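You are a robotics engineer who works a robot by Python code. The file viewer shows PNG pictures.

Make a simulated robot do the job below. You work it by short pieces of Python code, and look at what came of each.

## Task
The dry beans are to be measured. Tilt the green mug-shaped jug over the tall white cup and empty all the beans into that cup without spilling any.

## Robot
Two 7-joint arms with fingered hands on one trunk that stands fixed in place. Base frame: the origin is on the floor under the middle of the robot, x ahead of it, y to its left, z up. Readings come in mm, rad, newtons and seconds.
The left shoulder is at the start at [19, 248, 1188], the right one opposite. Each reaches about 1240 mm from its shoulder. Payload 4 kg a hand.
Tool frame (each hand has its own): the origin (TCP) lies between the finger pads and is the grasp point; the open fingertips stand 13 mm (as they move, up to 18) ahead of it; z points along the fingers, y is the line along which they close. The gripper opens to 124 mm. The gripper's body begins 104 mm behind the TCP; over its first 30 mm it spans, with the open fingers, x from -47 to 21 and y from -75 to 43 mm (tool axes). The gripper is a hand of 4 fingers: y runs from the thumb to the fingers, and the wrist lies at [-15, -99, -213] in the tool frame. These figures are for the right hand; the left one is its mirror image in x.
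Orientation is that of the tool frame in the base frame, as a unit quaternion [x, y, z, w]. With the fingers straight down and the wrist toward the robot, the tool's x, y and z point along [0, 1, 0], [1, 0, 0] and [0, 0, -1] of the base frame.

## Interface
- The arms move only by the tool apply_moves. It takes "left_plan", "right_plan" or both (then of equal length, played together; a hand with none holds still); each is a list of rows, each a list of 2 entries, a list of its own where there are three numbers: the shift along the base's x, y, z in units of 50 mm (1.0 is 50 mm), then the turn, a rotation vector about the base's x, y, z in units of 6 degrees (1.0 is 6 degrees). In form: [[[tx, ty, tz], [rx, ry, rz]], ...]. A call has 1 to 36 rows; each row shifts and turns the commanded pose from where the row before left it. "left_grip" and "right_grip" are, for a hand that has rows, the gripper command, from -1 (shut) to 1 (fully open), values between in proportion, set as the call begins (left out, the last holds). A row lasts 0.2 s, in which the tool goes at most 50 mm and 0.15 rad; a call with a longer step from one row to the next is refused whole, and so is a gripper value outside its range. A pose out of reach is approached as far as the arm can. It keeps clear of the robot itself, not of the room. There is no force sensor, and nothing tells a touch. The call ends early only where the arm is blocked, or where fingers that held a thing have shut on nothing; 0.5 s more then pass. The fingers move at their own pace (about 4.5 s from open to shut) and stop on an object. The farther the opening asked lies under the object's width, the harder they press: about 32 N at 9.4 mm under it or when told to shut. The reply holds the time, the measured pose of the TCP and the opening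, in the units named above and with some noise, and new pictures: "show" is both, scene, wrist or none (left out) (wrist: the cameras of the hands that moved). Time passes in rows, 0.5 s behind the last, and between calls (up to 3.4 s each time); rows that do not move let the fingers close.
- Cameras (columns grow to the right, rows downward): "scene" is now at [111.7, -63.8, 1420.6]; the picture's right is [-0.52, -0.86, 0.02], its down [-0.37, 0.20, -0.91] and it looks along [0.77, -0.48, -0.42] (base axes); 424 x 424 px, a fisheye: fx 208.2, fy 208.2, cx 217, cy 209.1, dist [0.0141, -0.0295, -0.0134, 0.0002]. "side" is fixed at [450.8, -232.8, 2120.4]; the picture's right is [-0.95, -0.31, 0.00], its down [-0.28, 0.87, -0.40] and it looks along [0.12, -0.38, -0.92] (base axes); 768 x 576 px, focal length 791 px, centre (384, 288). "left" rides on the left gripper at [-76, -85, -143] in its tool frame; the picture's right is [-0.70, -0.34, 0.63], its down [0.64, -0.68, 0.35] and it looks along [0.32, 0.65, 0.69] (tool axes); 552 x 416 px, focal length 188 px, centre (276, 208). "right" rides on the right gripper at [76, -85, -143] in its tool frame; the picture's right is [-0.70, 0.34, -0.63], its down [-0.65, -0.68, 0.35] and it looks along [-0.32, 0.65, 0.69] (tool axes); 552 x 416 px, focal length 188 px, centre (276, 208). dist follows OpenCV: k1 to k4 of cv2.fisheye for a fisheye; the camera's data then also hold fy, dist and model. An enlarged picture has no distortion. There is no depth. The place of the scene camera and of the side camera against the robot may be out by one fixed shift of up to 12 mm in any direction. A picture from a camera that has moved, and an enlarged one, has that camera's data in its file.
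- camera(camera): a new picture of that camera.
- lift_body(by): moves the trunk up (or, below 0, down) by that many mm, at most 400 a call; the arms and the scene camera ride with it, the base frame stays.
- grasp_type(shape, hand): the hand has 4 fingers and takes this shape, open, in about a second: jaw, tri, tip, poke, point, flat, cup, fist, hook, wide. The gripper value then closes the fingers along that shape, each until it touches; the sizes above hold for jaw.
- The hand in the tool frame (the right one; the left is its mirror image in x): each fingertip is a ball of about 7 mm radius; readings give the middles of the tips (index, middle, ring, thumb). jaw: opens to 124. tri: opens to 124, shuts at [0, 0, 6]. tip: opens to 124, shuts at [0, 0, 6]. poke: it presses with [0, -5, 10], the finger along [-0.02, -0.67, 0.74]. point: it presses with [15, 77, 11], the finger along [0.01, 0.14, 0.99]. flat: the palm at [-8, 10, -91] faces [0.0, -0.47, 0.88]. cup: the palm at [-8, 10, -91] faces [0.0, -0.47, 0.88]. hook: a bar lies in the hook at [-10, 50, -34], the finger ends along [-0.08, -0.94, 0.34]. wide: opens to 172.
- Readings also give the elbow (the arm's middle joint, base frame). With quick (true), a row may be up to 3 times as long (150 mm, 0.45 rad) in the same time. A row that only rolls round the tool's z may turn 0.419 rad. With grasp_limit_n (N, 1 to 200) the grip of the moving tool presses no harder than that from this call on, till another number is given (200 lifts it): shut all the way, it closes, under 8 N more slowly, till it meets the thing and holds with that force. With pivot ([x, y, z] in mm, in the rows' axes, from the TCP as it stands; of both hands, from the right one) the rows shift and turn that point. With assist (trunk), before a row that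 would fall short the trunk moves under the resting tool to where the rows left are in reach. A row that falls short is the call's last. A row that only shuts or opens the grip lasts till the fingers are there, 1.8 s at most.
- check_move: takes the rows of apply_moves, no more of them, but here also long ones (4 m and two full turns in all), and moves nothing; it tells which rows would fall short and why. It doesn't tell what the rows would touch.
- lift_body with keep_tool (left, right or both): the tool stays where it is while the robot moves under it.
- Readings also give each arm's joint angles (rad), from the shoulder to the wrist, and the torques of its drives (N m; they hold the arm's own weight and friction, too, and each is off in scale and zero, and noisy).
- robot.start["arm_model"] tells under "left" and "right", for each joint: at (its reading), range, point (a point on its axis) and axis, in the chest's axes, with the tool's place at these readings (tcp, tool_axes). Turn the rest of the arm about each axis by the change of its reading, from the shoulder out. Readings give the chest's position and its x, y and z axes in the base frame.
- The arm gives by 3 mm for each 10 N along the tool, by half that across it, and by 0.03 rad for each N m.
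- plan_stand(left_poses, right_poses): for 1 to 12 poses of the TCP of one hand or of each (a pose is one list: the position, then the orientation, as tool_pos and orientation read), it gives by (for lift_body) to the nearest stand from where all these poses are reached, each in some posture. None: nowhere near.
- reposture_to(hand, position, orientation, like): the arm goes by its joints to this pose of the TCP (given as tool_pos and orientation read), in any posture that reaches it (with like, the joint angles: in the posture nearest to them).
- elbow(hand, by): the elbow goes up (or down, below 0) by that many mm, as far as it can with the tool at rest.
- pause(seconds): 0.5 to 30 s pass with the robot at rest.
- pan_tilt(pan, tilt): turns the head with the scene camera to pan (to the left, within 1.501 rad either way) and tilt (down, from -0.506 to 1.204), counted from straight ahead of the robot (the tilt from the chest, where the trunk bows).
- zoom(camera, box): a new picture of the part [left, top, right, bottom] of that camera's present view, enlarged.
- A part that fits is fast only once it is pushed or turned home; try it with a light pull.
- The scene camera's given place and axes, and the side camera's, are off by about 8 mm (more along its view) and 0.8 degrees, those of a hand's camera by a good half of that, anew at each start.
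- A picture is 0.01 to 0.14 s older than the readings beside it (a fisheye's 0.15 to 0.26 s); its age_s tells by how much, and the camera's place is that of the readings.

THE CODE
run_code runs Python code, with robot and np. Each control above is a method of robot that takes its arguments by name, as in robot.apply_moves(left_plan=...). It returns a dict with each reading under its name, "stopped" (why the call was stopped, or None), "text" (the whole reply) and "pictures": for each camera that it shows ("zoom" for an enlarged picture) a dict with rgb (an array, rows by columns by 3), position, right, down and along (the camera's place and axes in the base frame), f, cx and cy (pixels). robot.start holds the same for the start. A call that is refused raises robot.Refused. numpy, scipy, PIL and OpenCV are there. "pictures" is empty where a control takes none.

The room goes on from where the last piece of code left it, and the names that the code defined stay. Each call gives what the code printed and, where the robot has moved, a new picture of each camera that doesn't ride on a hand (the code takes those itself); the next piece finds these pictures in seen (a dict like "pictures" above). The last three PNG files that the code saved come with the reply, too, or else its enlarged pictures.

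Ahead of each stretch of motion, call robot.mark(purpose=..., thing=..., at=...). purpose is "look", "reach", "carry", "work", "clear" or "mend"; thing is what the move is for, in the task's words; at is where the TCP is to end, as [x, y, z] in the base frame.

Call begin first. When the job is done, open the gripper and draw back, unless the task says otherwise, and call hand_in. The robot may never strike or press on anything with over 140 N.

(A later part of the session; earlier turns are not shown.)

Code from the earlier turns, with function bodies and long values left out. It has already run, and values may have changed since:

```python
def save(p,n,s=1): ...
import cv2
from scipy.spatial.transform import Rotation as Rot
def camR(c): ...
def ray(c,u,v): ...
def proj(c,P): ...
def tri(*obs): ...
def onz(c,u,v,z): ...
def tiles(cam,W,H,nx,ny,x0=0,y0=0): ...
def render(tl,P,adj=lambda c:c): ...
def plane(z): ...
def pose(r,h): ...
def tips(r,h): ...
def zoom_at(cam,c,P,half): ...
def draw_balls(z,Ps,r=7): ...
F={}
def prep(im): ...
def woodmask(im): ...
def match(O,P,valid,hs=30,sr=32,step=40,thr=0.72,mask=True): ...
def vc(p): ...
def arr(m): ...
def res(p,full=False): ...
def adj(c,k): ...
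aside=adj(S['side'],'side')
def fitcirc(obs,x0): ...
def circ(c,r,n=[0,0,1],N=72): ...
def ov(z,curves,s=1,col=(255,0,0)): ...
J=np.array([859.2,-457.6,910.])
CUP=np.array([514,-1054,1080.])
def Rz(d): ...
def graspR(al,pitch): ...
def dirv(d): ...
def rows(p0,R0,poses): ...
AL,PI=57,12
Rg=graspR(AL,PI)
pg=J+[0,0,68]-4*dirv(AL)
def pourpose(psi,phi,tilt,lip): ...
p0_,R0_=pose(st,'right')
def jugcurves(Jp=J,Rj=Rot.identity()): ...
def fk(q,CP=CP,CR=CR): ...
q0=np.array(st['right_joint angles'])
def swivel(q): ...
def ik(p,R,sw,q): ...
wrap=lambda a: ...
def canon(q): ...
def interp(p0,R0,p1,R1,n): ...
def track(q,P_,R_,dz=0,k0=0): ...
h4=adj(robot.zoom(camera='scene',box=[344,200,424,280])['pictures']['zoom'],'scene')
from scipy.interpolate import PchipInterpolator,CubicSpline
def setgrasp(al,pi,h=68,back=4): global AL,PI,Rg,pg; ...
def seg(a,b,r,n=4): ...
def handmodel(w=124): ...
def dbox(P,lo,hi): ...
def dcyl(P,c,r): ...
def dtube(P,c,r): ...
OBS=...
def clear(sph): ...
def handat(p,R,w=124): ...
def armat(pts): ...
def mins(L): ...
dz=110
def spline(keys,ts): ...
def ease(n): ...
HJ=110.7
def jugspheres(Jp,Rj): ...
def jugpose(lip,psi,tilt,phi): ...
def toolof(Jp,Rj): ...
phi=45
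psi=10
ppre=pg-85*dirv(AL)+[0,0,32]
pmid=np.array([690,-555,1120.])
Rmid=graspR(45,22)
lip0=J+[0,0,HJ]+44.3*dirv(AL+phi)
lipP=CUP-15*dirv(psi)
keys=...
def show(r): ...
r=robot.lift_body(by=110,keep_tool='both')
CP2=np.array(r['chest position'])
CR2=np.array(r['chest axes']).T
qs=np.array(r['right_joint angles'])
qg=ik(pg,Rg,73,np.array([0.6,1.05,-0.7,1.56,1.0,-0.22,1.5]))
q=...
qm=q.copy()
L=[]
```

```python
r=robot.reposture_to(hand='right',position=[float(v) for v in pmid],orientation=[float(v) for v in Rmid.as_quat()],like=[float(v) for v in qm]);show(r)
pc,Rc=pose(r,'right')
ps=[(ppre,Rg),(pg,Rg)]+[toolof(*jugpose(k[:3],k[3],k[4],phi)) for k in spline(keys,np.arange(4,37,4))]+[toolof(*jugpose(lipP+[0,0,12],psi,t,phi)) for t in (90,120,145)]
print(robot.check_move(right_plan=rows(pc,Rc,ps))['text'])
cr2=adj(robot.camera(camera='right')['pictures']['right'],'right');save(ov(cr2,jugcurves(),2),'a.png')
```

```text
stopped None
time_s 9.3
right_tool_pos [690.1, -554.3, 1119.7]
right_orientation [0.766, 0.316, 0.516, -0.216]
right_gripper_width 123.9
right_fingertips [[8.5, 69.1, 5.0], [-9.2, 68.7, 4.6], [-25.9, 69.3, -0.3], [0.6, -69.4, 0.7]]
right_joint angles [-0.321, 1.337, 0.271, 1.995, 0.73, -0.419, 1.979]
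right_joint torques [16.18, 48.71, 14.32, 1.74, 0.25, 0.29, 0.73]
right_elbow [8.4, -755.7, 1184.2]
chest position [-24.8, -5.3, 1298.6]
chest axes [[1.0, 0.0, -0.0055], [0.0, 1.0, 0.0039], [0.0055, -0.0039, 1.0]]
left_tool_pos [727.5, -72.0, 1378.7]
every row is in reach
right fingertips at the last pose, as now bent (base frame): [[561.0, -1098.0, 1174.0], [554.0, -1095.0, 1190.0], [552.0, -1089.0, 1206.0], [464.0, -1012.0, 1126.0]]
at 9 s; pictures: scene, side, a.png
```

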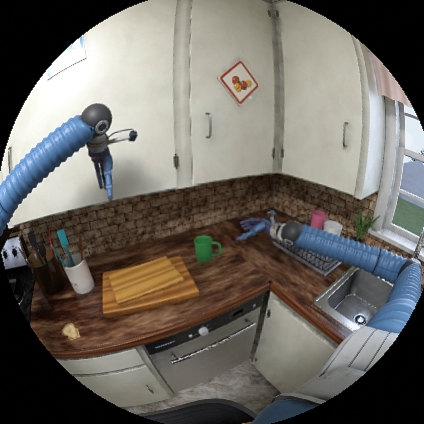

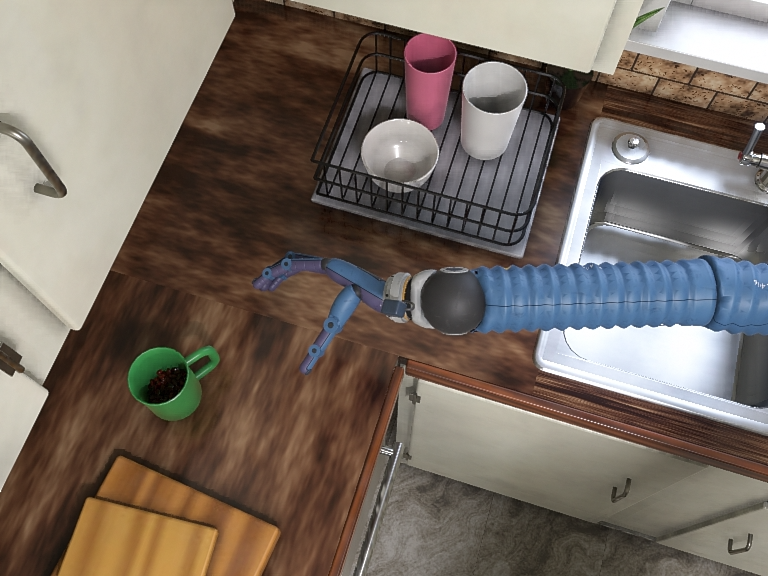

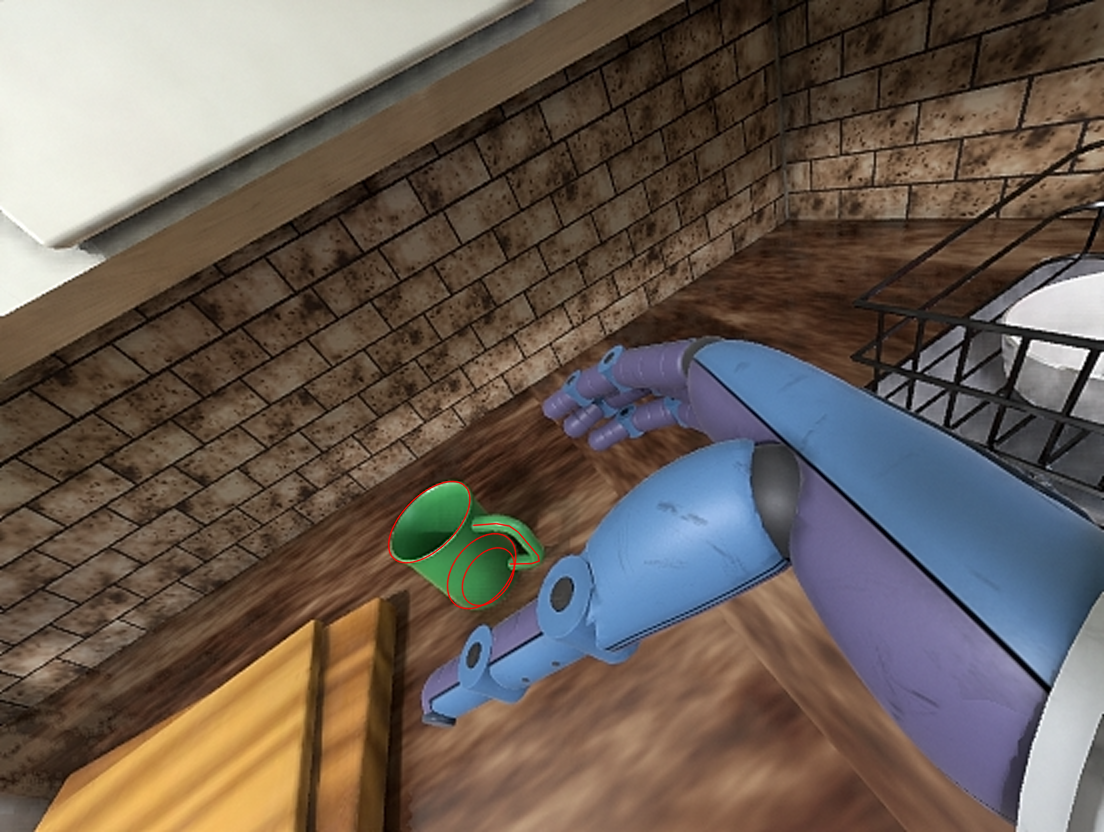

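```python
s1=adj(zoom_at('side',aside,pc+Rc.apply([0,0,-45]),110),'side')
Rj=Rc*Rg.inv();im=dict(s1);im['rgb']=draw_balls(s1,tips(r,'right'))
save(ov(im,jugcurves(pc+Rj.apply(J-pg),Rj),1.5),'a.png')
s2=adj(zoom_at('right',cr2,J+[-10,-15,55],60),'right');save(ov(s2,jugcurves(),2),'b.png')
s3=adj(robot.zoom(camera='scene',box=[334,200,424,290])['pictures']['zoom'],'scene');save(s3,'c.png',1.5)
print(Rc.inv().apply(aside['position']-pc))
```

```text
[ 953.221 -402.49  -326.1  ]
at 9 s; pictures: a.png, b.png, c.png
```

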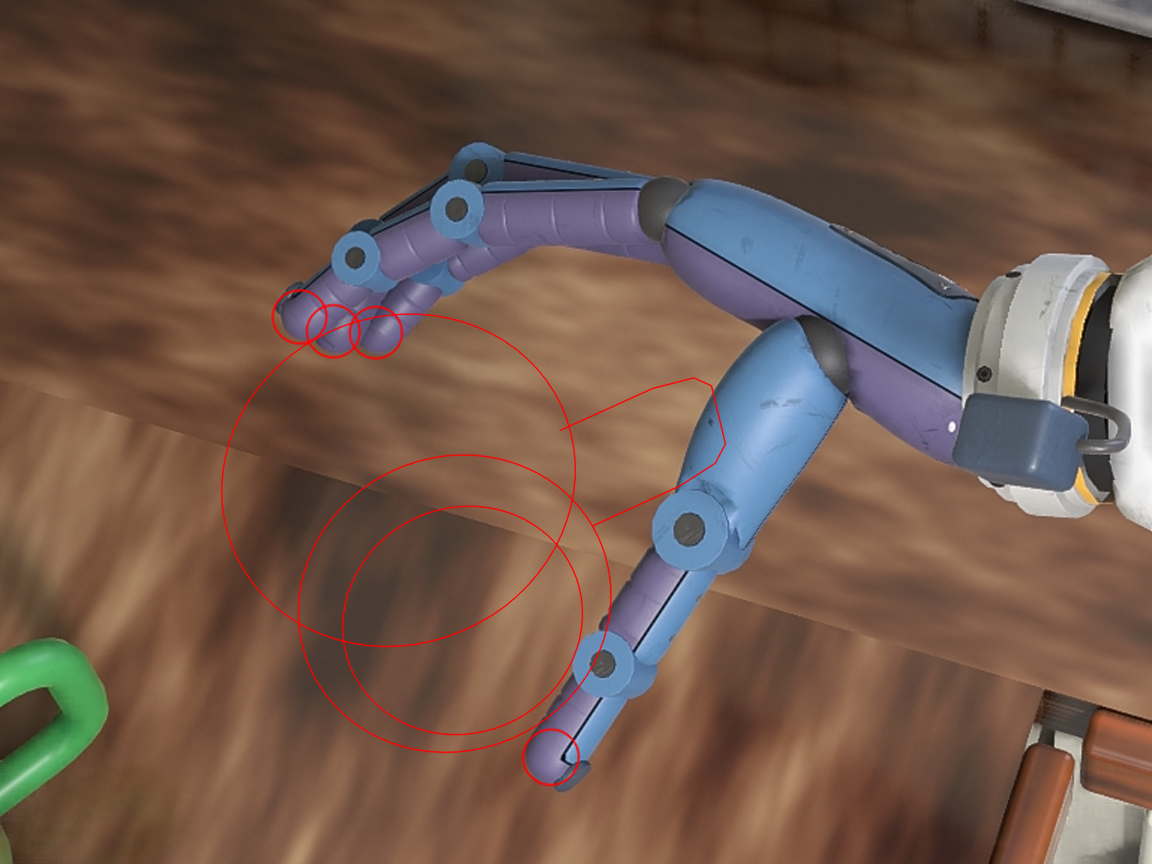

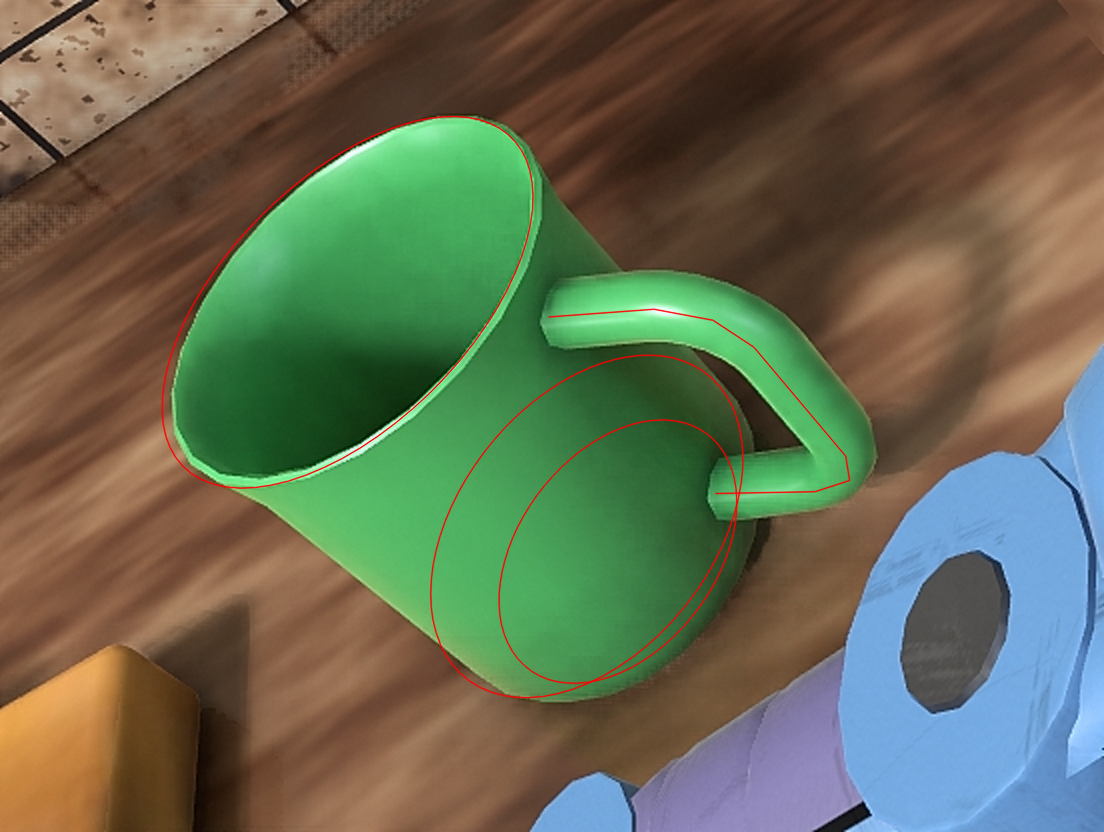

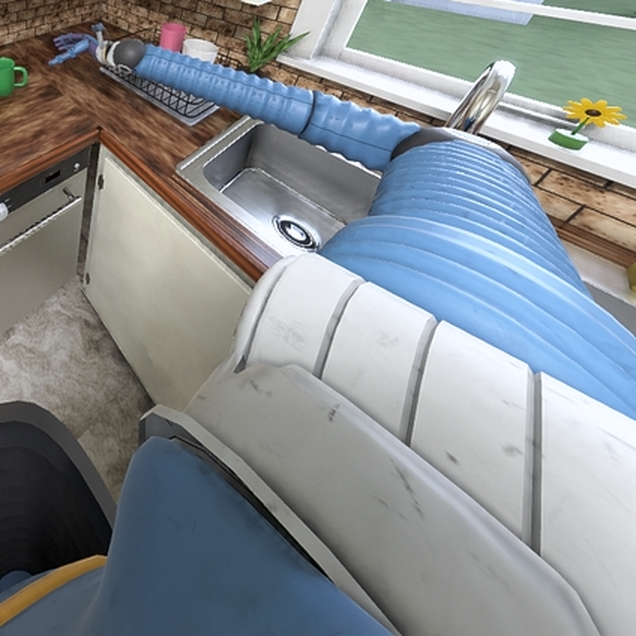

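```python
def totool(c,p,R):
    c=dict(c);Ri=R.inv()
    c['position']=Ri.apply(c['position']-p)
    for k in('right','down','along'):c[k]=Ri.apply(c[k])
    return c
ts=totool(s1,pc,Rc);th=totool(cr2,pc,Rc);tsc=totool(adj(F['sceneR'],'scene'),p0_,R0_)
print('thumb base',tri((ts,810/1.5,362/1.5),(th,770/2,495/2)))
print('thumb mcp face',tri((ts,688/1.5,529/1.5),(th,562/2,593/2),(tsc,433/2,256/2)))
print('thumb ip face',tri((ts,603/1.5,664/1.5),(th,473/2,655/2),(tsc,474/2,441/2)))
print('index pip face',tri((ts,456/1.5,209/1.5),(th,610/2,357/2),(tsc,80/2,327/2)))
print('index dip face',tri((ts,354/1.5,258/1.5),(th,571/2,380/2),(tsc,59/2,449/2)))
print('index mcp',tri((ts,668/1.5,208/1.5),(th,712/2,368/2),(tsc,205/2,118/2)))
def onx(c,u,v,x):
    o,d=ray(c,u,v);return o+d*(x-o[0])/d[0]
for uv in [(790,320),(750,343),(715,392),(690,440),(678,485),(845,400),(800,470)]:print('thenar',onx(ts,uv[0]/1.5,uv[1]/1.5,8))
for uv in [(668,258),(700,295),(760,325),(560,245)]:print('palm',onx(ts,uv[0]/1.5,uv[1]/1.5,10),onx(ts,uv[0]/1.5,uv[1]/1.5,-30))
sc=adj(robot.camera(camera='scene')['pictures']['scene'],'scene')
s4=adj(robot.zoom(camera='scene',box=[400,240,424,264])['pictures']['zoom'],'scene');save(s4,'a.png',2)
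for uv in [(500,62),(485,120),(450,125)]:print('tap',onx(s3,uv[0]/1.5,uv[1]/1.5,-30))
print('tap base',onz(h4,515/2,520/2,918))
s5=adj(zoom_at('scene',sc,pc+Rc.apply([0,0,-60]),30),'scene');save(ov(s5,jugcurves(pc+Rj.apply(J-pg),Rj),2),'b.png')
```

```text
thumb base (array([   3.06 ,  -19.573, -109.85 ]), array([1.497, 1.497]))
thumb mcp face (array([ 12.164, -43.053, -62.242]), array([0.215, 0.585, 0.738]))
thumb ip face (array([  8.292, -59.183, -24.78 ]), array([0.529, 0.439, 0.805]))
index pip face (array([ 16.36 ,  65.603, -49.03 ]), array([0.702, 0.698, 0.567]))
index dip face (array([ 14.702,  71.376, -17.79 ]), array([0.578, 0.448, 0.468]))
index mcp (array([  6.159,  36.456, -96.03 ]), array([0.609, 0.894, 1.444]))
thenar [   8.      -9.77  -110.409]
thenar [  8.     -8.902 -98.455]
thenar [  8.    -14.707 -84.358]
thenar [  8.    -21.804 -72.677]
thenar [  8.    -30.173 -64.372]
thenar [   8.     -36.028 -112.797]
thenar [  8.    -44.979 -94.023]
palm [ 10.     22.409 -90.804] [-30.     40.428 -80.826]
palm [ 10.      8.893 -93.522] [-30.     26.339 -83.658]
palm [  10.      -7.173 -103.453] [-30.      9.592 -94.011]
palm [ 10.     42.573 -67.276] [-30.     61.447 -56.3  ]
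tap [  -30.    -1845.371  1039.985]
tap [  -30.    -1314.201  1045.725]
tap [  -30.    -1975.561   711.922]
tap base [   20.751 -1120.627   918.   ]
at 9 s; pictures: a.png, b.png
```

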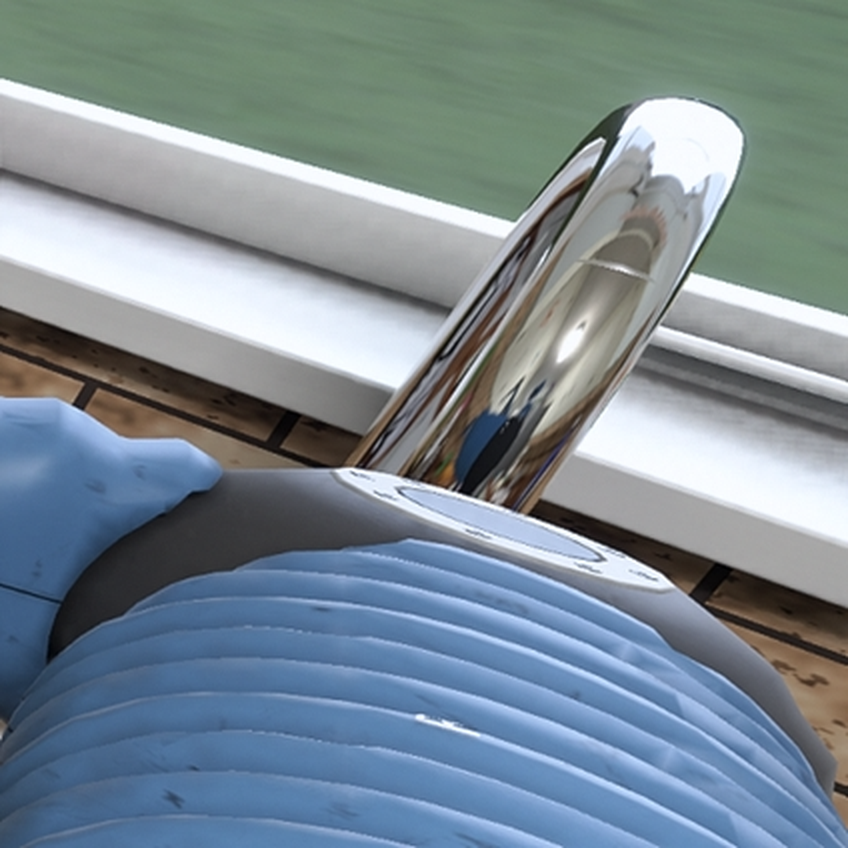

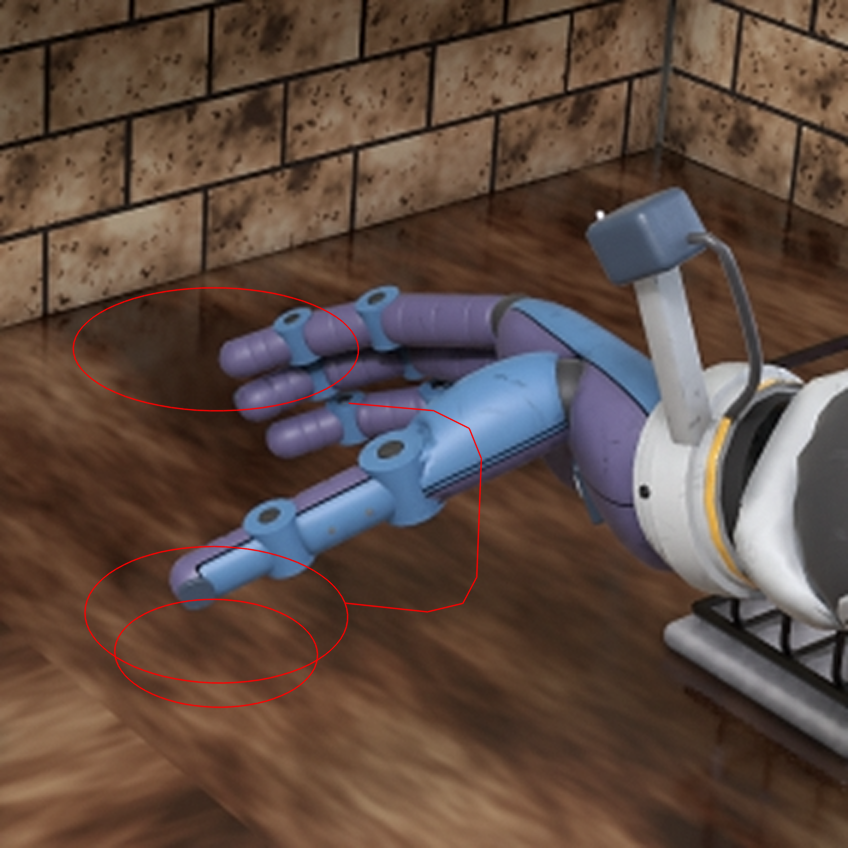

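```python
J=np.array([859.5,-458.4,910.]);jugcurves.__defaults__=(J,Rot.identity())
setgrasp(51,20,68,4.5)
cmd=[pmid.copy(),Rmid]
def go(poses,**kw):
    pl=rows(cmd[0],cmd[1],poses)
    r=robot.apply_moves(right_plan=pl,**kw)
    if r['stopped'] is None: cmd[0],cmd[1]=poses[-1]
    else: print(r['text']);cmd[0],cmd[1]=pose(r,'right')
    return r
def bez(Ps,s):
    Ps=[np.array(p,float) for p in Ps]
    while len(Ps)>1:Ps=[a+(b-a)*s for a,b in zip(Ps[:-1],Ps[1:])]
    return Ps[0]
ss=np.arange(1,15)/14;ss=1-(1-ease(14))**1.3
ps=[(bez([pmid,pg-150*dirv(AL)+[0,20,70],pg-80*dirv(AL)+[0,0,15],pg],s),graspR(45+6*min(1,s*1.5),22-2*min(1,s*1.5))) for s in ss]
js=jugspheres(J,Rot.identity())
for P_,R_ in ps:
    H=handat(P_,R_);d=np.linalg.norm(H[:,None,:3]-js[None,:,:3],axis=2)-H[:,None,3]-js[None,:,3];print(P_.round(),d.min().round(),round(clear(H)['counter']))
r=go(ps,right_grip=1.0);show(r);pc,Rc=pose(r,'right')
s1=adj(zoom_at('side',aside,pc+Rc.apply([0,0,-35]),90),'side');save(ov(s1,jugcurves()[:1],1.5),'a.png')
cr3=adj(robot.camera(camera='right')['pictures']['right'],'right');save(ov(cr3,jugcurves()[:1],2),'b.png')
s5=adj(zoom_at('scene',sc,pc+Rc.apply([0,0,-50]),30),'scene');save(ov(s5,jugcurves()[:1],2),'c.png')
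```

```text
[ 699. -555. 1111.] 126.0 163
[ 712. -555. 1098.] 111.0 150
[ 728. -553. 1082.] 94.0 134
[ 745. -549. 1064.] 75.0 117
[ 762. -543. 1046.] 58.0 101
[ 780. -534. 1029.] 46.0 84
[ 796. -523. 1015.] 42.0 69
[ 811. -511. 1002.] 38.0 57
[ 824. -498.  993.] 28.0 47
[ 836. -487.  987.] 21.0 41
[ 844. -477.  982.] 18.0 37
[ 851. -469.  980.] 15.0 34
[ 855. -464.  979.] 9.0 33
[ 857. -462.  978.] 6.0 32
stopped None
time_s 12.4
right_tool_pos [856.5, -460.1, 977.1]
right_orientation [0.739, 0.355, 0.516, -0.247]
right_gripper_width 123.9
right_fingertips [[8.5, 69.1, 5.0], [-9.2, 68.7, 4.6], [-25.9, 69.3, -0.3], [0.6, -69.4, 0.7]]
right_joint angles [0.478, 0.984, -0.532, 1.599, 0.766, -0.319, 1.651]
right_joint torques [26.36, 38.92, 13.42, 5.6, 0.38, 0.47, 0.87]
right_elbow [176.7, -673.5, 1045.0]
chest position [-24.3, -4.2, 1300.2]
chest axes [[1.0, 0.0, -0.0065], [0.0, 1.0, 0.0033], [0.0065, -0.0033, 1.0]]
left_tool_pos [727.7, -72.0, 1378.6]
at 12 s; pictures: scene, side, a.png, b.png, c.png
```

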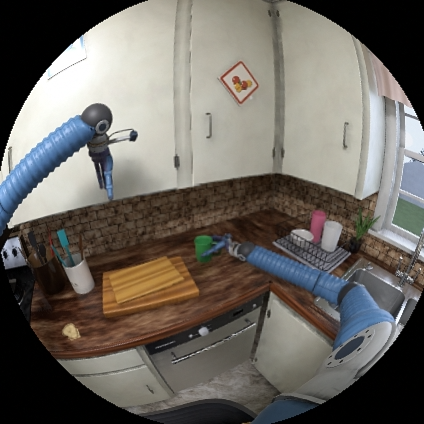

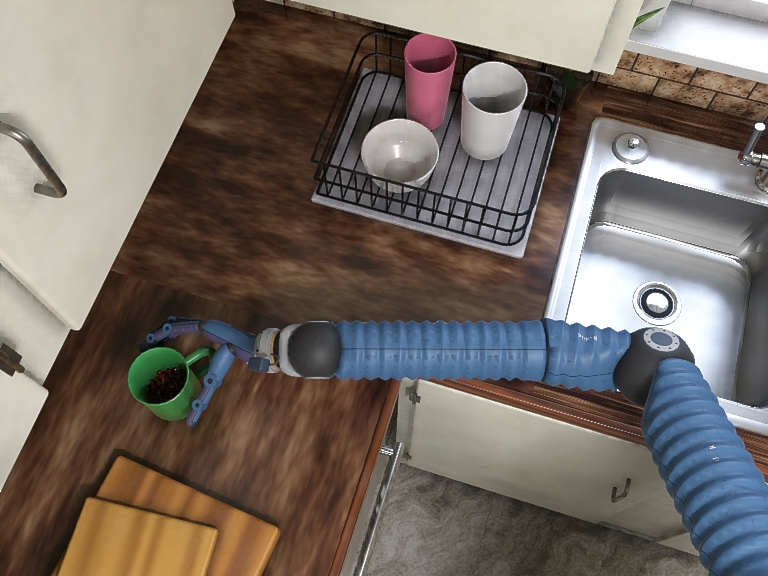

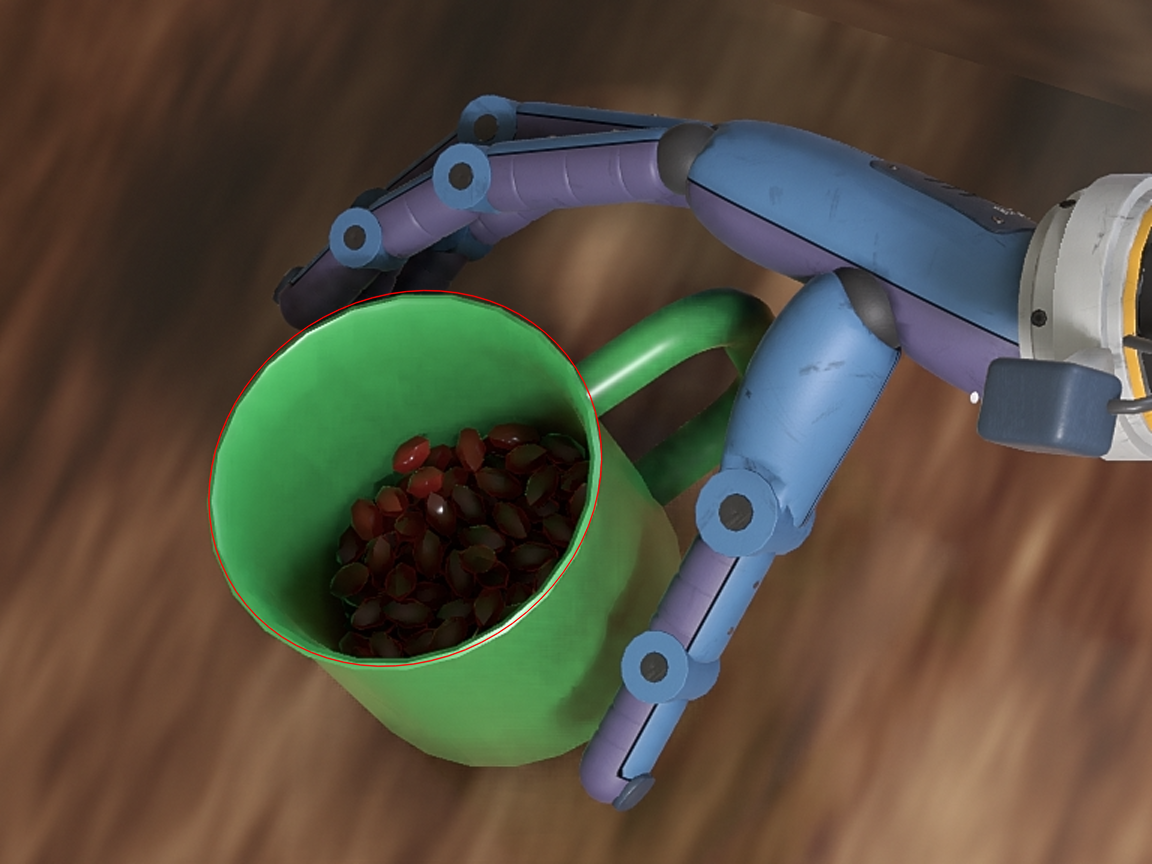

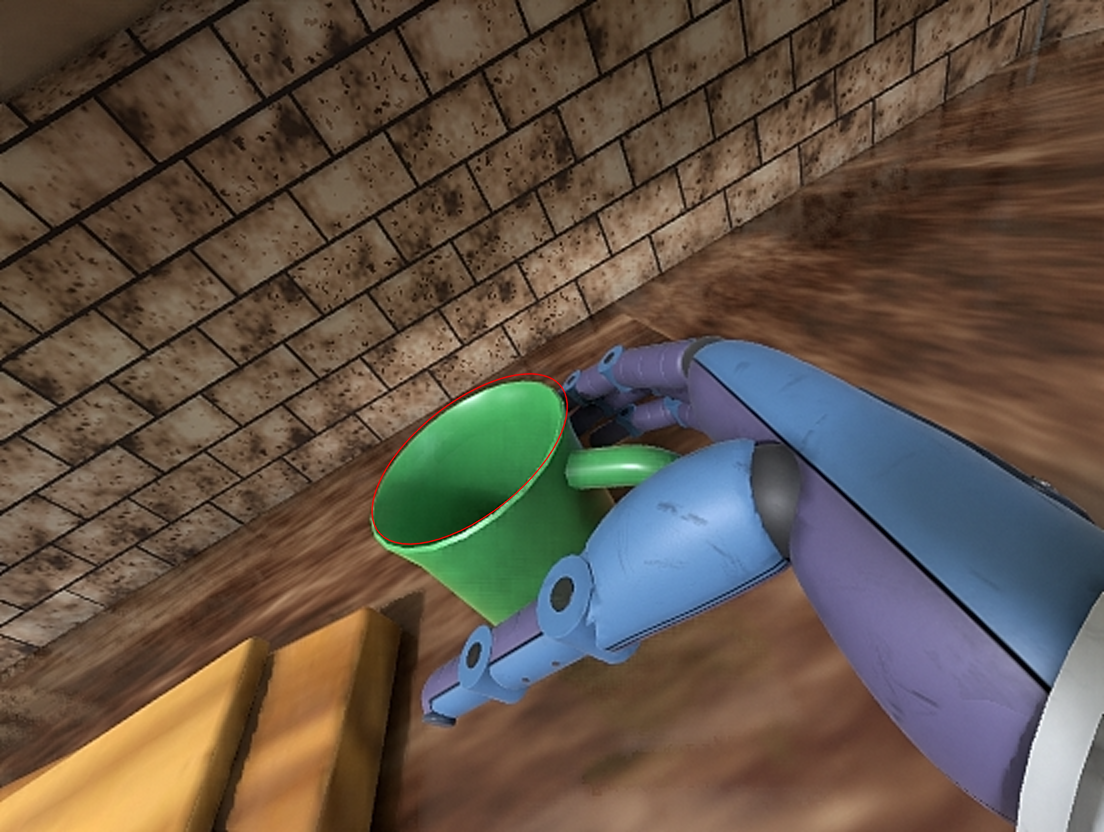

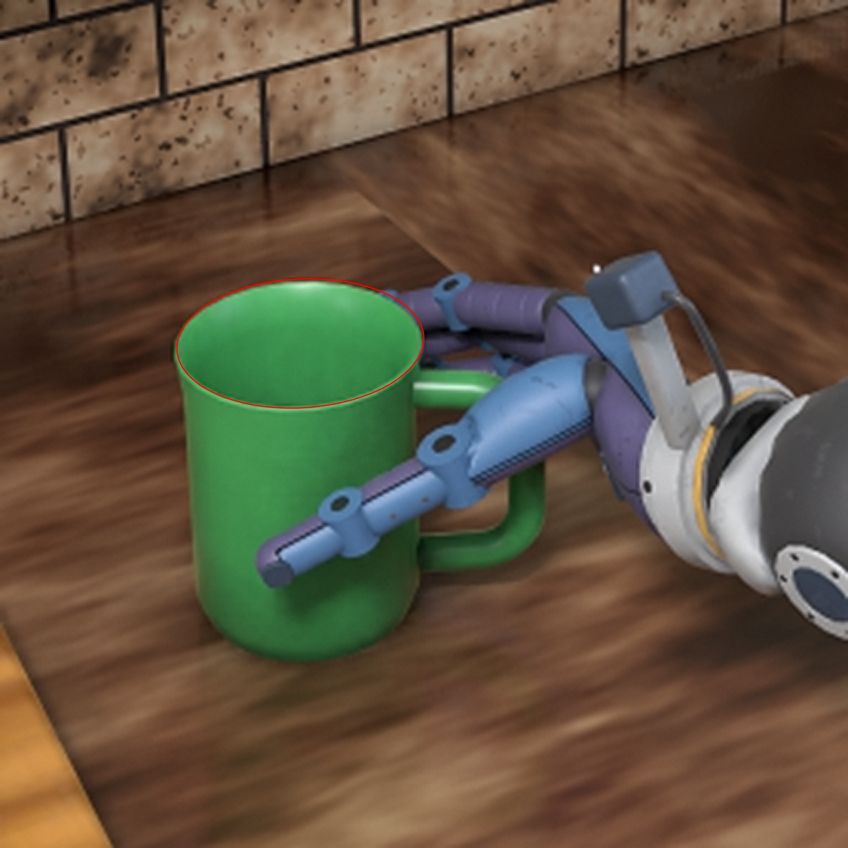

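```python
r=go([(cmd[0].copy(),cmd[1])],right_grip=-1.0);show(r);pc,Rc=pose(r,'right')
s1=adj(zoom_at('side',aside,pc+Rc.apply([0,0,-35]),90),'side');save(ov(s1,jugcurves()[:1],1.5),'a.png')
s5=adj(zoom_at('scene',sc,pc+Rc.apply([0,0,-50]),30),'scene');save(ov(s5,jugcurves()[:1],2),'b.png')
s4=adj(robot.zoom(camera='scene',box=[374,235,424,285])['pictures']['zoom'],'scene');save(s4,'c.png',2)
```

```text
stopped None
time_s 14.8
right_tool_pos [856.1, -460.5, 977.5]
right_orientation [0.739, 0.354, 0.517, -0.246]
right_gripper_width 87.2
right_fingertips [[7.3, 50.3, 4.7], [-8.8, 49.1, 4.5], [-25.7, 46.7, 0.8], [1.0, -48.2, 6.0]]
right_joint angles [0.476, 0.984, -0.531, 1.599, 0.763, -0.318, 1.651]
right_joint torques [26.13, 38.02, 12.82, 5.27, 0.28, 0.4, 0.74]
right_elbow [176.7, -673.5, 1045.0]
chest position [-24.6, -4.2, 1300.3]
chest axes [[1.0, 0.0, -0.0062], [0.0, 1.0, 0.0032], [0.0062, -0.0032, 1.0]]
left_tool_pos [727.5, -71.9, 1378.7]
at 15 s; pictures: scene, side, a.png, b.png, c.png
```

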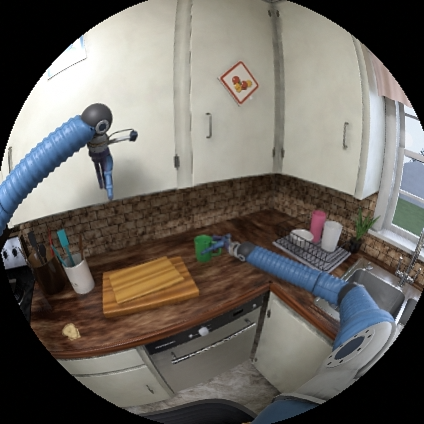

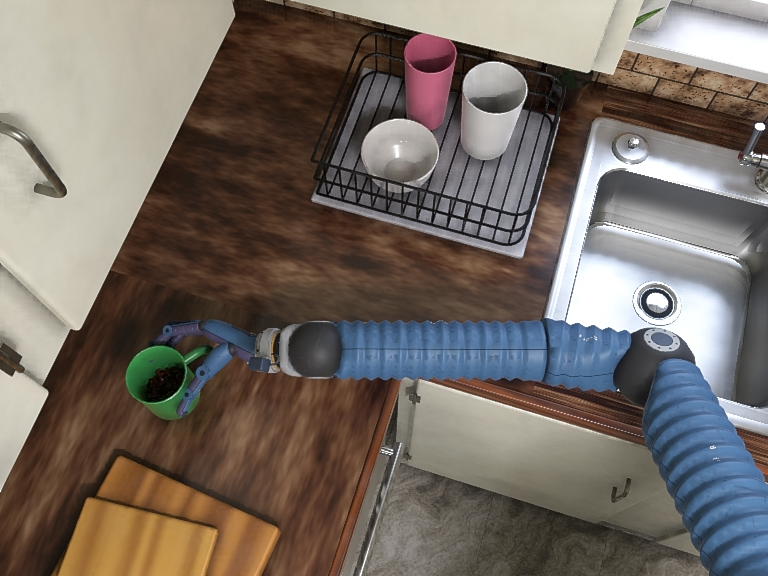

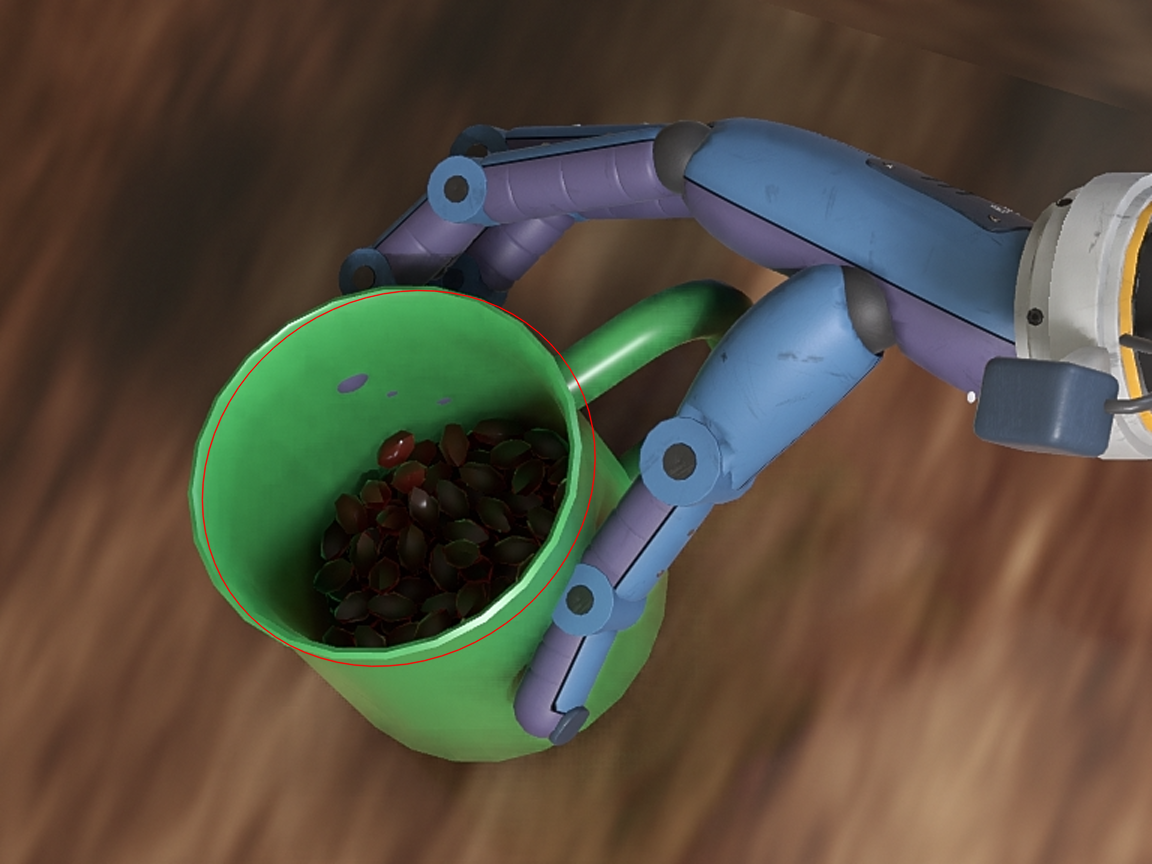

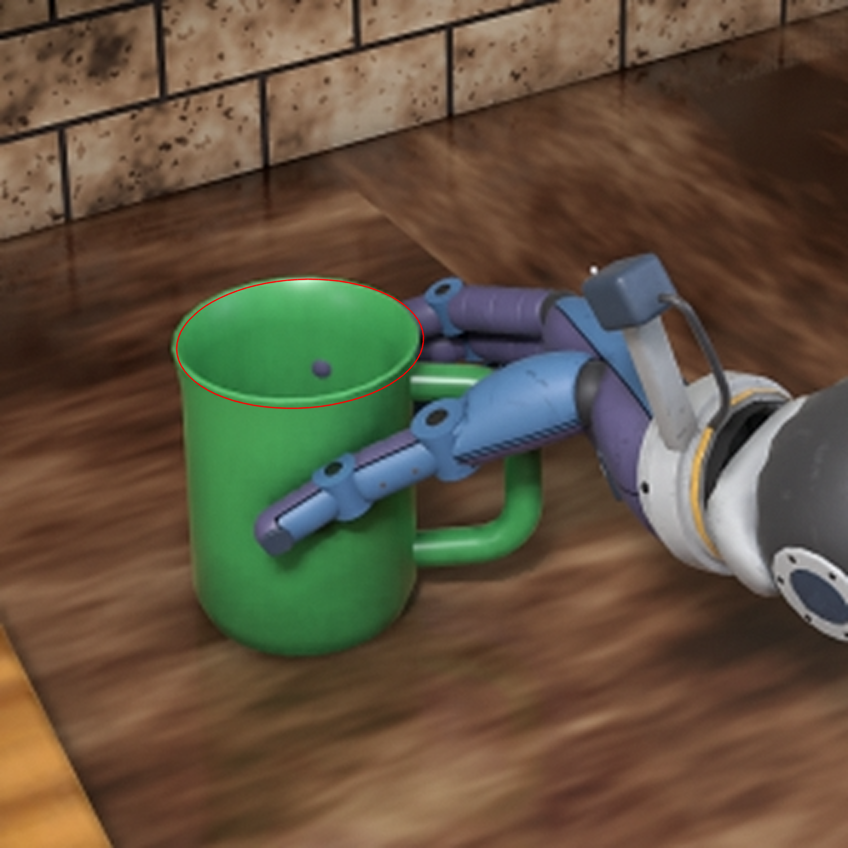

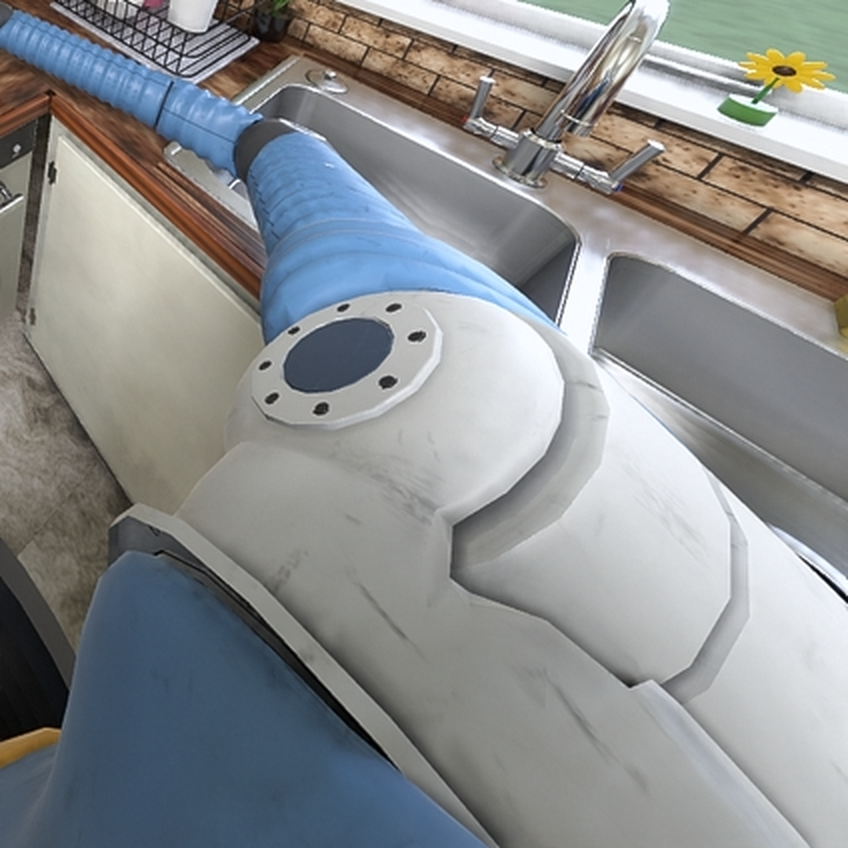

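```python
print('spout',[onx(s4,578/2,128/2,x).round() for x in (0,5,10)],'base',onz(s4,520/2,172/2,918))
def greenmask(im):
    h=cv2.cvtColor(cv2.GaussianBlur(im,(0,0),.7),cv2.COLOR_RGB2HSV);return (h[...,0]>45)&(h[...,0]<85)&(h[...,1]>70)&(h[...,2]>25)
HB=[170,170,350,320]
hz0=adj(robot.zoom(camera='right',box=HB)['pictures']['zoom'],'right')
print(fitcirc([(s1,1.5,[(189,495),(410,285),(579,460),(365,661),(250,360),(530,326),(520,600),(235,610)]),(s5,2,[(172,345),(420,332),(300,277),(295,405)])],[860,-450,1020,42]))
J0=J.copy();J=np.array([862.3,-458.9,910.]);jugcurves.__defaults__=(J,Rot.identity())
save(ov(hz0,jugcurves(),2),'a.png')
OBS['tap']=lambda P:dbox(P,[-25,-1200,900],[35,-865,1300])
phi=45;psi=10
lip0=J+[0,0,HJ]+44.3*dirv(AL+phi);lipP=CUP-15*dirv(psi)
keys=[[0,*lip0,96,0],[1,*(lip0+[0,0,4]),96,0],[4,*(lip0+[-3,-6,50]),96,0],[10,800,-570,1160,84,0],[18,650,-790,1205,58,0],[21,610,-835,1205,52,0],[22,600,-846,1205,50,2],[27,515,-960,1192,30,24],[32,*(lipP+[-10,0,70]),psi,48]]
KK=spline(keys,np.arange(1,33))
q=np.array(r['right_joint angles']);prev=(pg,Rg)
for i,k in enumerate(KK):
    jp=jugpose(k[:3],k[3],k[4],phi);P_,R_=toolof(*jp);q=track(q,P_,R_)
    c=clear(np.vstack([handat(P_,R_,85),armat(fk(q)[2]),jugspheres(*jp)]))
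    print(i+1,P_.round(),round(np.linalg.norm(P_-prev[0])),round((R_*prev[1].inv()).magnitude(),3),q.round(1),fk(q)[2][3].round(),{a:int(b) for a,b in c.items() if b<50});prev=(P_,R_)
```

```text
spout [array([    0., -1018.,  1083.]), array([   5., -953., 1115.]), array([  10., -888., 1147.])] base [    8.936 -1127.296   918.   ]
(array([ 862.524, -458.509, 1020.251,   44.366]), np.float64(0.9970189766531732))
1 [ 857. -462.  982.] 4 0.0 [ 0.5  1.  -0.6  1.6  0.8 -0.3  1.6] [ 182. -671. 1048.] {'counter': 2}
2 [ 856. -463.  993.] 11 0.0 [ 0.5  1.  -0.6  1.6  0.8 -0.3  1.6] [ 182. -674. 1053.] {'counter': 13}
3 [ 855. -465. 1011.] 18 0.0 [ 0.5  1.  -0.5  1.6  0.8 -0.3  1.6] [ 182. -678. 1061.] {'counter': 30}
4 [ 854. -468. 1028.] 18 0.0 [ 0.5  1.  -0.5  1.6  0.8 -0.4  1.6] [ 181. -684. 1070.] {'counter': 48}
5 [ 850. -478. 1044.] 19 0.01 [ 0.5  1.  -0.5  1.6  0.8 -0.4  1.7] [ 176. -690. 1080.] {}
6 [ 842. -498. 1061.] 28 0.026 [ 0.5  1.1 -0.5  1.7  0.8 -0.4  1.7] [ 165. -700. 1091.] {}
7 [ 831. -525. 1078.] 34 0.037 [ 0.5  1.1 -0.5  1.7  0.8 -0.4  1.7] [ 149. -711. 1104.] {}
8 [ 818. -556. 1093.] 37 0.044 [ 0.4  1.2 -0.4  1.7  0.8 -0.4  1.8] [ 130. -722. 1119.] {}
9 [ 804. -588. 1107.] 37 0.047 [ 0.4  1.2 -0.3  1.7  0.8 -0.4  1.9] [ 111. -732. 1134.] {}
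10 [ 789. -616. 1117.] 33 0.045 [ 0.3  1.3 -0.3  1.7  0.7 -0.4  1.9] [  92. -741. 1149.] {}
11 [ 773. -643. 1126.] 32 0.048 [ 0.2  1.3 -0.2  1.7  0.7 -0.4  2. ] [  72. -748. 1165.] {}
12 [ 753. -671. 1134.] 36 0.056 [ 0.   1.3 -0.   1.8  0.6 -0.4  2.1] [  49. -755. 1183.] {}
13 [ 731. -701. 1141.] 38 0.061 [-0.2  1.4  0.2  1.8  0.6 -0.4  2.2] [  24. -758. 1193.] {'tap': 48}
14 [ 707. -730. 1148.] 38 0.064 [-0.4  1.3  0.4  1.8  0.6 -0.5  2.2] [  -1. -756. 1181.] {}
15 [ 683. -758. 1154.] 37 0.063 [-0.4  1.3  0.5  1.8  0.6 -0.5  2.1] [ -23. -749. 1160.] {}
16 [ 660. -784. 1158.] 35 0.061 [-0.5  1.2  0.6  1.8  0.6 -0.6  2.1] [ -42. -742. 1142.] {}
17 [ 639. -807. 1161.] 32 0.055 [-0.5  1.2  0.7  1.8  0.6 -0.6  2.1] [ -57. -735. 1126.] {}
18 [ 620. -826. 1162.] 27 0.047 [-0.5  1.1  0.7  1.9  0.6 -0.7  2. ] [ -69. -729. 1114.] {}
19 [ 604. -842. 1162.] 23 0.038 [-0.5  1.1  0.8  1.9  0.5 -0.7  2. ] [ -79. -723. 1105.] {}
20 [ 590. -856. 1162.] 20 0.033 [-0.6  1.1  0.8  1.9  0.5 -0.7  2. ] [ -88. -718. 1097.] {}
21 [ 577. -868. 1162.] 18 0.033 [-0.6  1.1  0.8  1.9  0.5 -0.7  2. ] [ -96. -713. 1090.] {}
22 [ 565. -879. 1164.] 16 0.049 [-0.6  1.   0.9  1.9  0.5 -0.8  2. ] [-101. -711. 1089.] {}
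23 [ 546. -896. 1166.] 25 0.077 [-0.6  1.   0.9  1.9  0.5 -0.8  2. ] [-109. -709. 1088.] {}
24 [ 523. -918. 1168.] 32 0.1 [-0.6  1.   0.9  1.9  0.4 -0.9  2. ] [-118. -707. 1088.] {'cup': 46}
25 [ 498. -942. 1169.] 34 0.113 [-0.7  1.   1.   1.9  0.3 -0.9  1.9] [-126. -706. 1091.] {'cabR': 44, 'cup': 29}
26 [ 476. -965. 1171.] 32 0.117 [-0.7  1.   1.   1.9  0.3 -1.   1.9] [-131. -707. 1096.] {'cabR': 37, 'cup': 22}
27 [ 460. -985. 1172.] 25 0.112 [-0.7  1.   1.   1.9  0.2 -1.1  1.9] [-130. -711. 1105.] {'cabR': 31, 'cup': 19}
28 [  449. -1002.  1172.] 20 0.107 [-0.7  1.1  1.   1.9  0.2 -1.2  1.9] [-126. -717. 1117.] {'cabR': 28, 'cup': 21}
29 [  440. -1019.  1170.] 19 0.108 [-0.7  1.1  1.   1.8  0.1 -1.2  1.9] [-120. -723. 1129.] {'cabR': 24, 'cup': 23}
30 [  433. -1034.  1166.] 17 0.109 [-0.7  1.1  1.   1.8  0.1 -1.3  1.9] [-111. -730. 1143.] {'cabR': 22, 'cup': 28}
31 [  428. -1048.  1162.] 16 0.11 [-0.8  1.2  1.   1.8  0.1 -1.4  1.8] [ -99. -738. 1159.] {'cabR': 22, 'rack': 49, 'cup': 34, 'tap': 46}
32 [  426. -1062.  1156.] 15 0.111 [-0.8  1.2  1.   1.7  0.1 -1.4  1.8] [ -82. -747. 1178.] {'cabR': 23, 'rack': 45, 'cup': 35, 'plant': 48, 'tap': 39}
at 15 s; pictures: a.png
```

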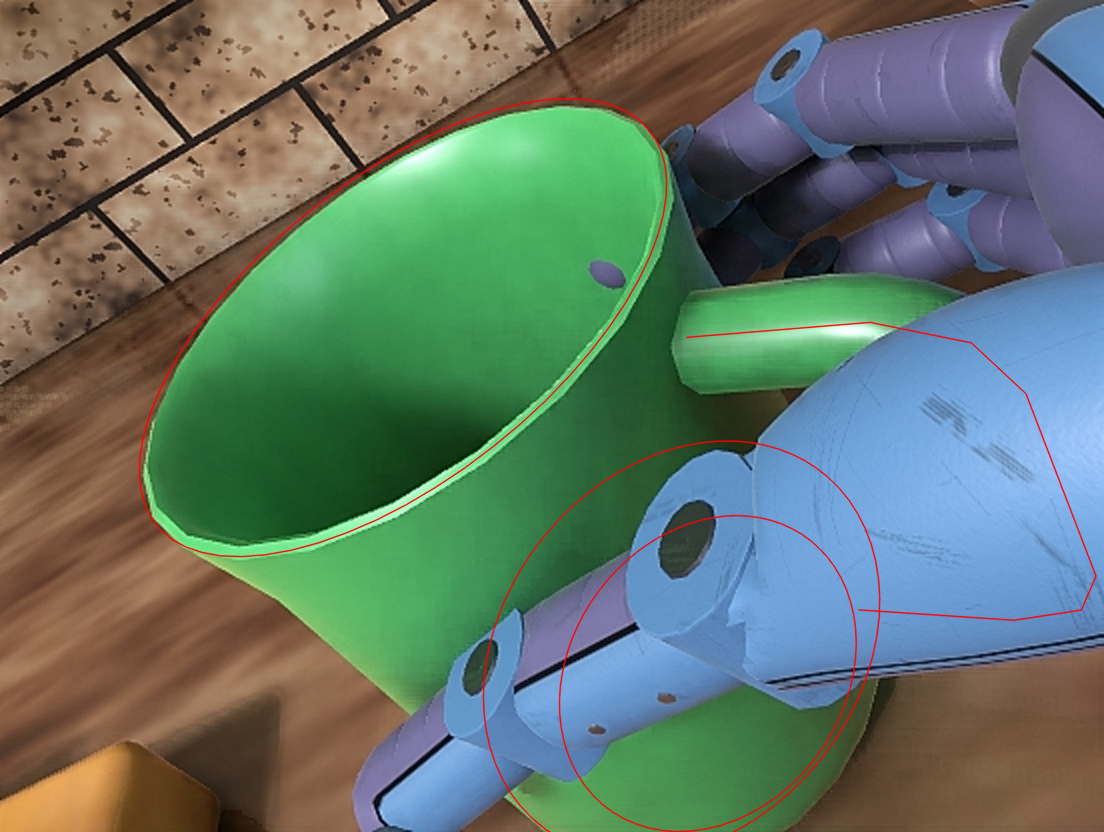

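```python
PS=[toolof(*jugpose(k[:3],k[3],k[4],phi)) for k in KK]
ck=robot.check_move(right_plan=rows(*cmd,PS+[toolof(*jugpose(lipP+[0,0,12],psi,t,phi)) for t in (90,120,145)]))['text'];print(ck)
if ck.startswith('every row'):
    robot.mark(purpose='carry',thing='green mug-shaped jug',at=[float(v) for v in PS[-1][0].round()])
    r=go(PS[:21]);show(r);pc,Rc=pose(r,'right')
    def jugnow(p,R):
        Rj=R*Rg.inv();return p+Rj.apply(J-pg),Rj
    hz1=adj(robot.zoom(camera='right',box=HB)['pictures']['zoom'],'right')
    save(np.hstack([hz1['rgb'],np.dstack([greenmask(hz0['rgb']),greenmask(hz1['rgb']),greenmask(hz1['rgb'])]).astype(np.uint8)*255]),'a.png',1.5)
    cr3=adj(robot.camera(camera='right')['pictures']['right'],'right');save(ov(cr3,[circ(CUP,51.5),circ([628.5,-1072,1101.5],41),np.array([[x,-952,1294] for x in range(358,900,20)])],2),'b.png')
    s1=adj(zoom_at('side',aside,pc+Rc.apply([0,0,-35]),110),'side');save(ov(s1,jugcurves(*jugnow(*cmd)),1.5),'c.png')
```

```text
every row is in reach
right fingertips at the last pose, as now bent (base frame): [[546.0, -1084.0, 1166.0], [539.0, -1081.0, 1182.0], [534.0, -1072.0, 1196.0], [474.0, -1026.0, 1134.0]]
stopped None
time_s 19.7
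right_tool_pos [575.0, -867.0, 1161.9]
right_orientation [0.818, 0.051, 0.572, -0.039]
right_gripper_width 86.4
right_fingertips [[7.0, 47.2, 5.1], [-9.5, 49.0, 4.4], [-26.1, 46.7, -0.1], [0.6, -47.1, 7.3]]
right_joint angles [-0.508, 1.012, 0.838, 1.887, 0.548, -0.768, 1.951]
right_joint torques [9.86, 51.5, 13.76, 4.93, -0.11, 0.82, 0.93]
right_elbow [-89.6, -705.9, 1068.1]
chest position [-24.0, -5.2, 1299.4]
chest axes [[1.0, 0.0001, -0.0048], [-0.0001, 1.0, 0.0045], [0.0048, -0.0045, 1.0]]
left_tool_pos [727.7, -71.9, 1378.4]
at 20 s; pictures: scene, side, a.png, b.png, c.png
```

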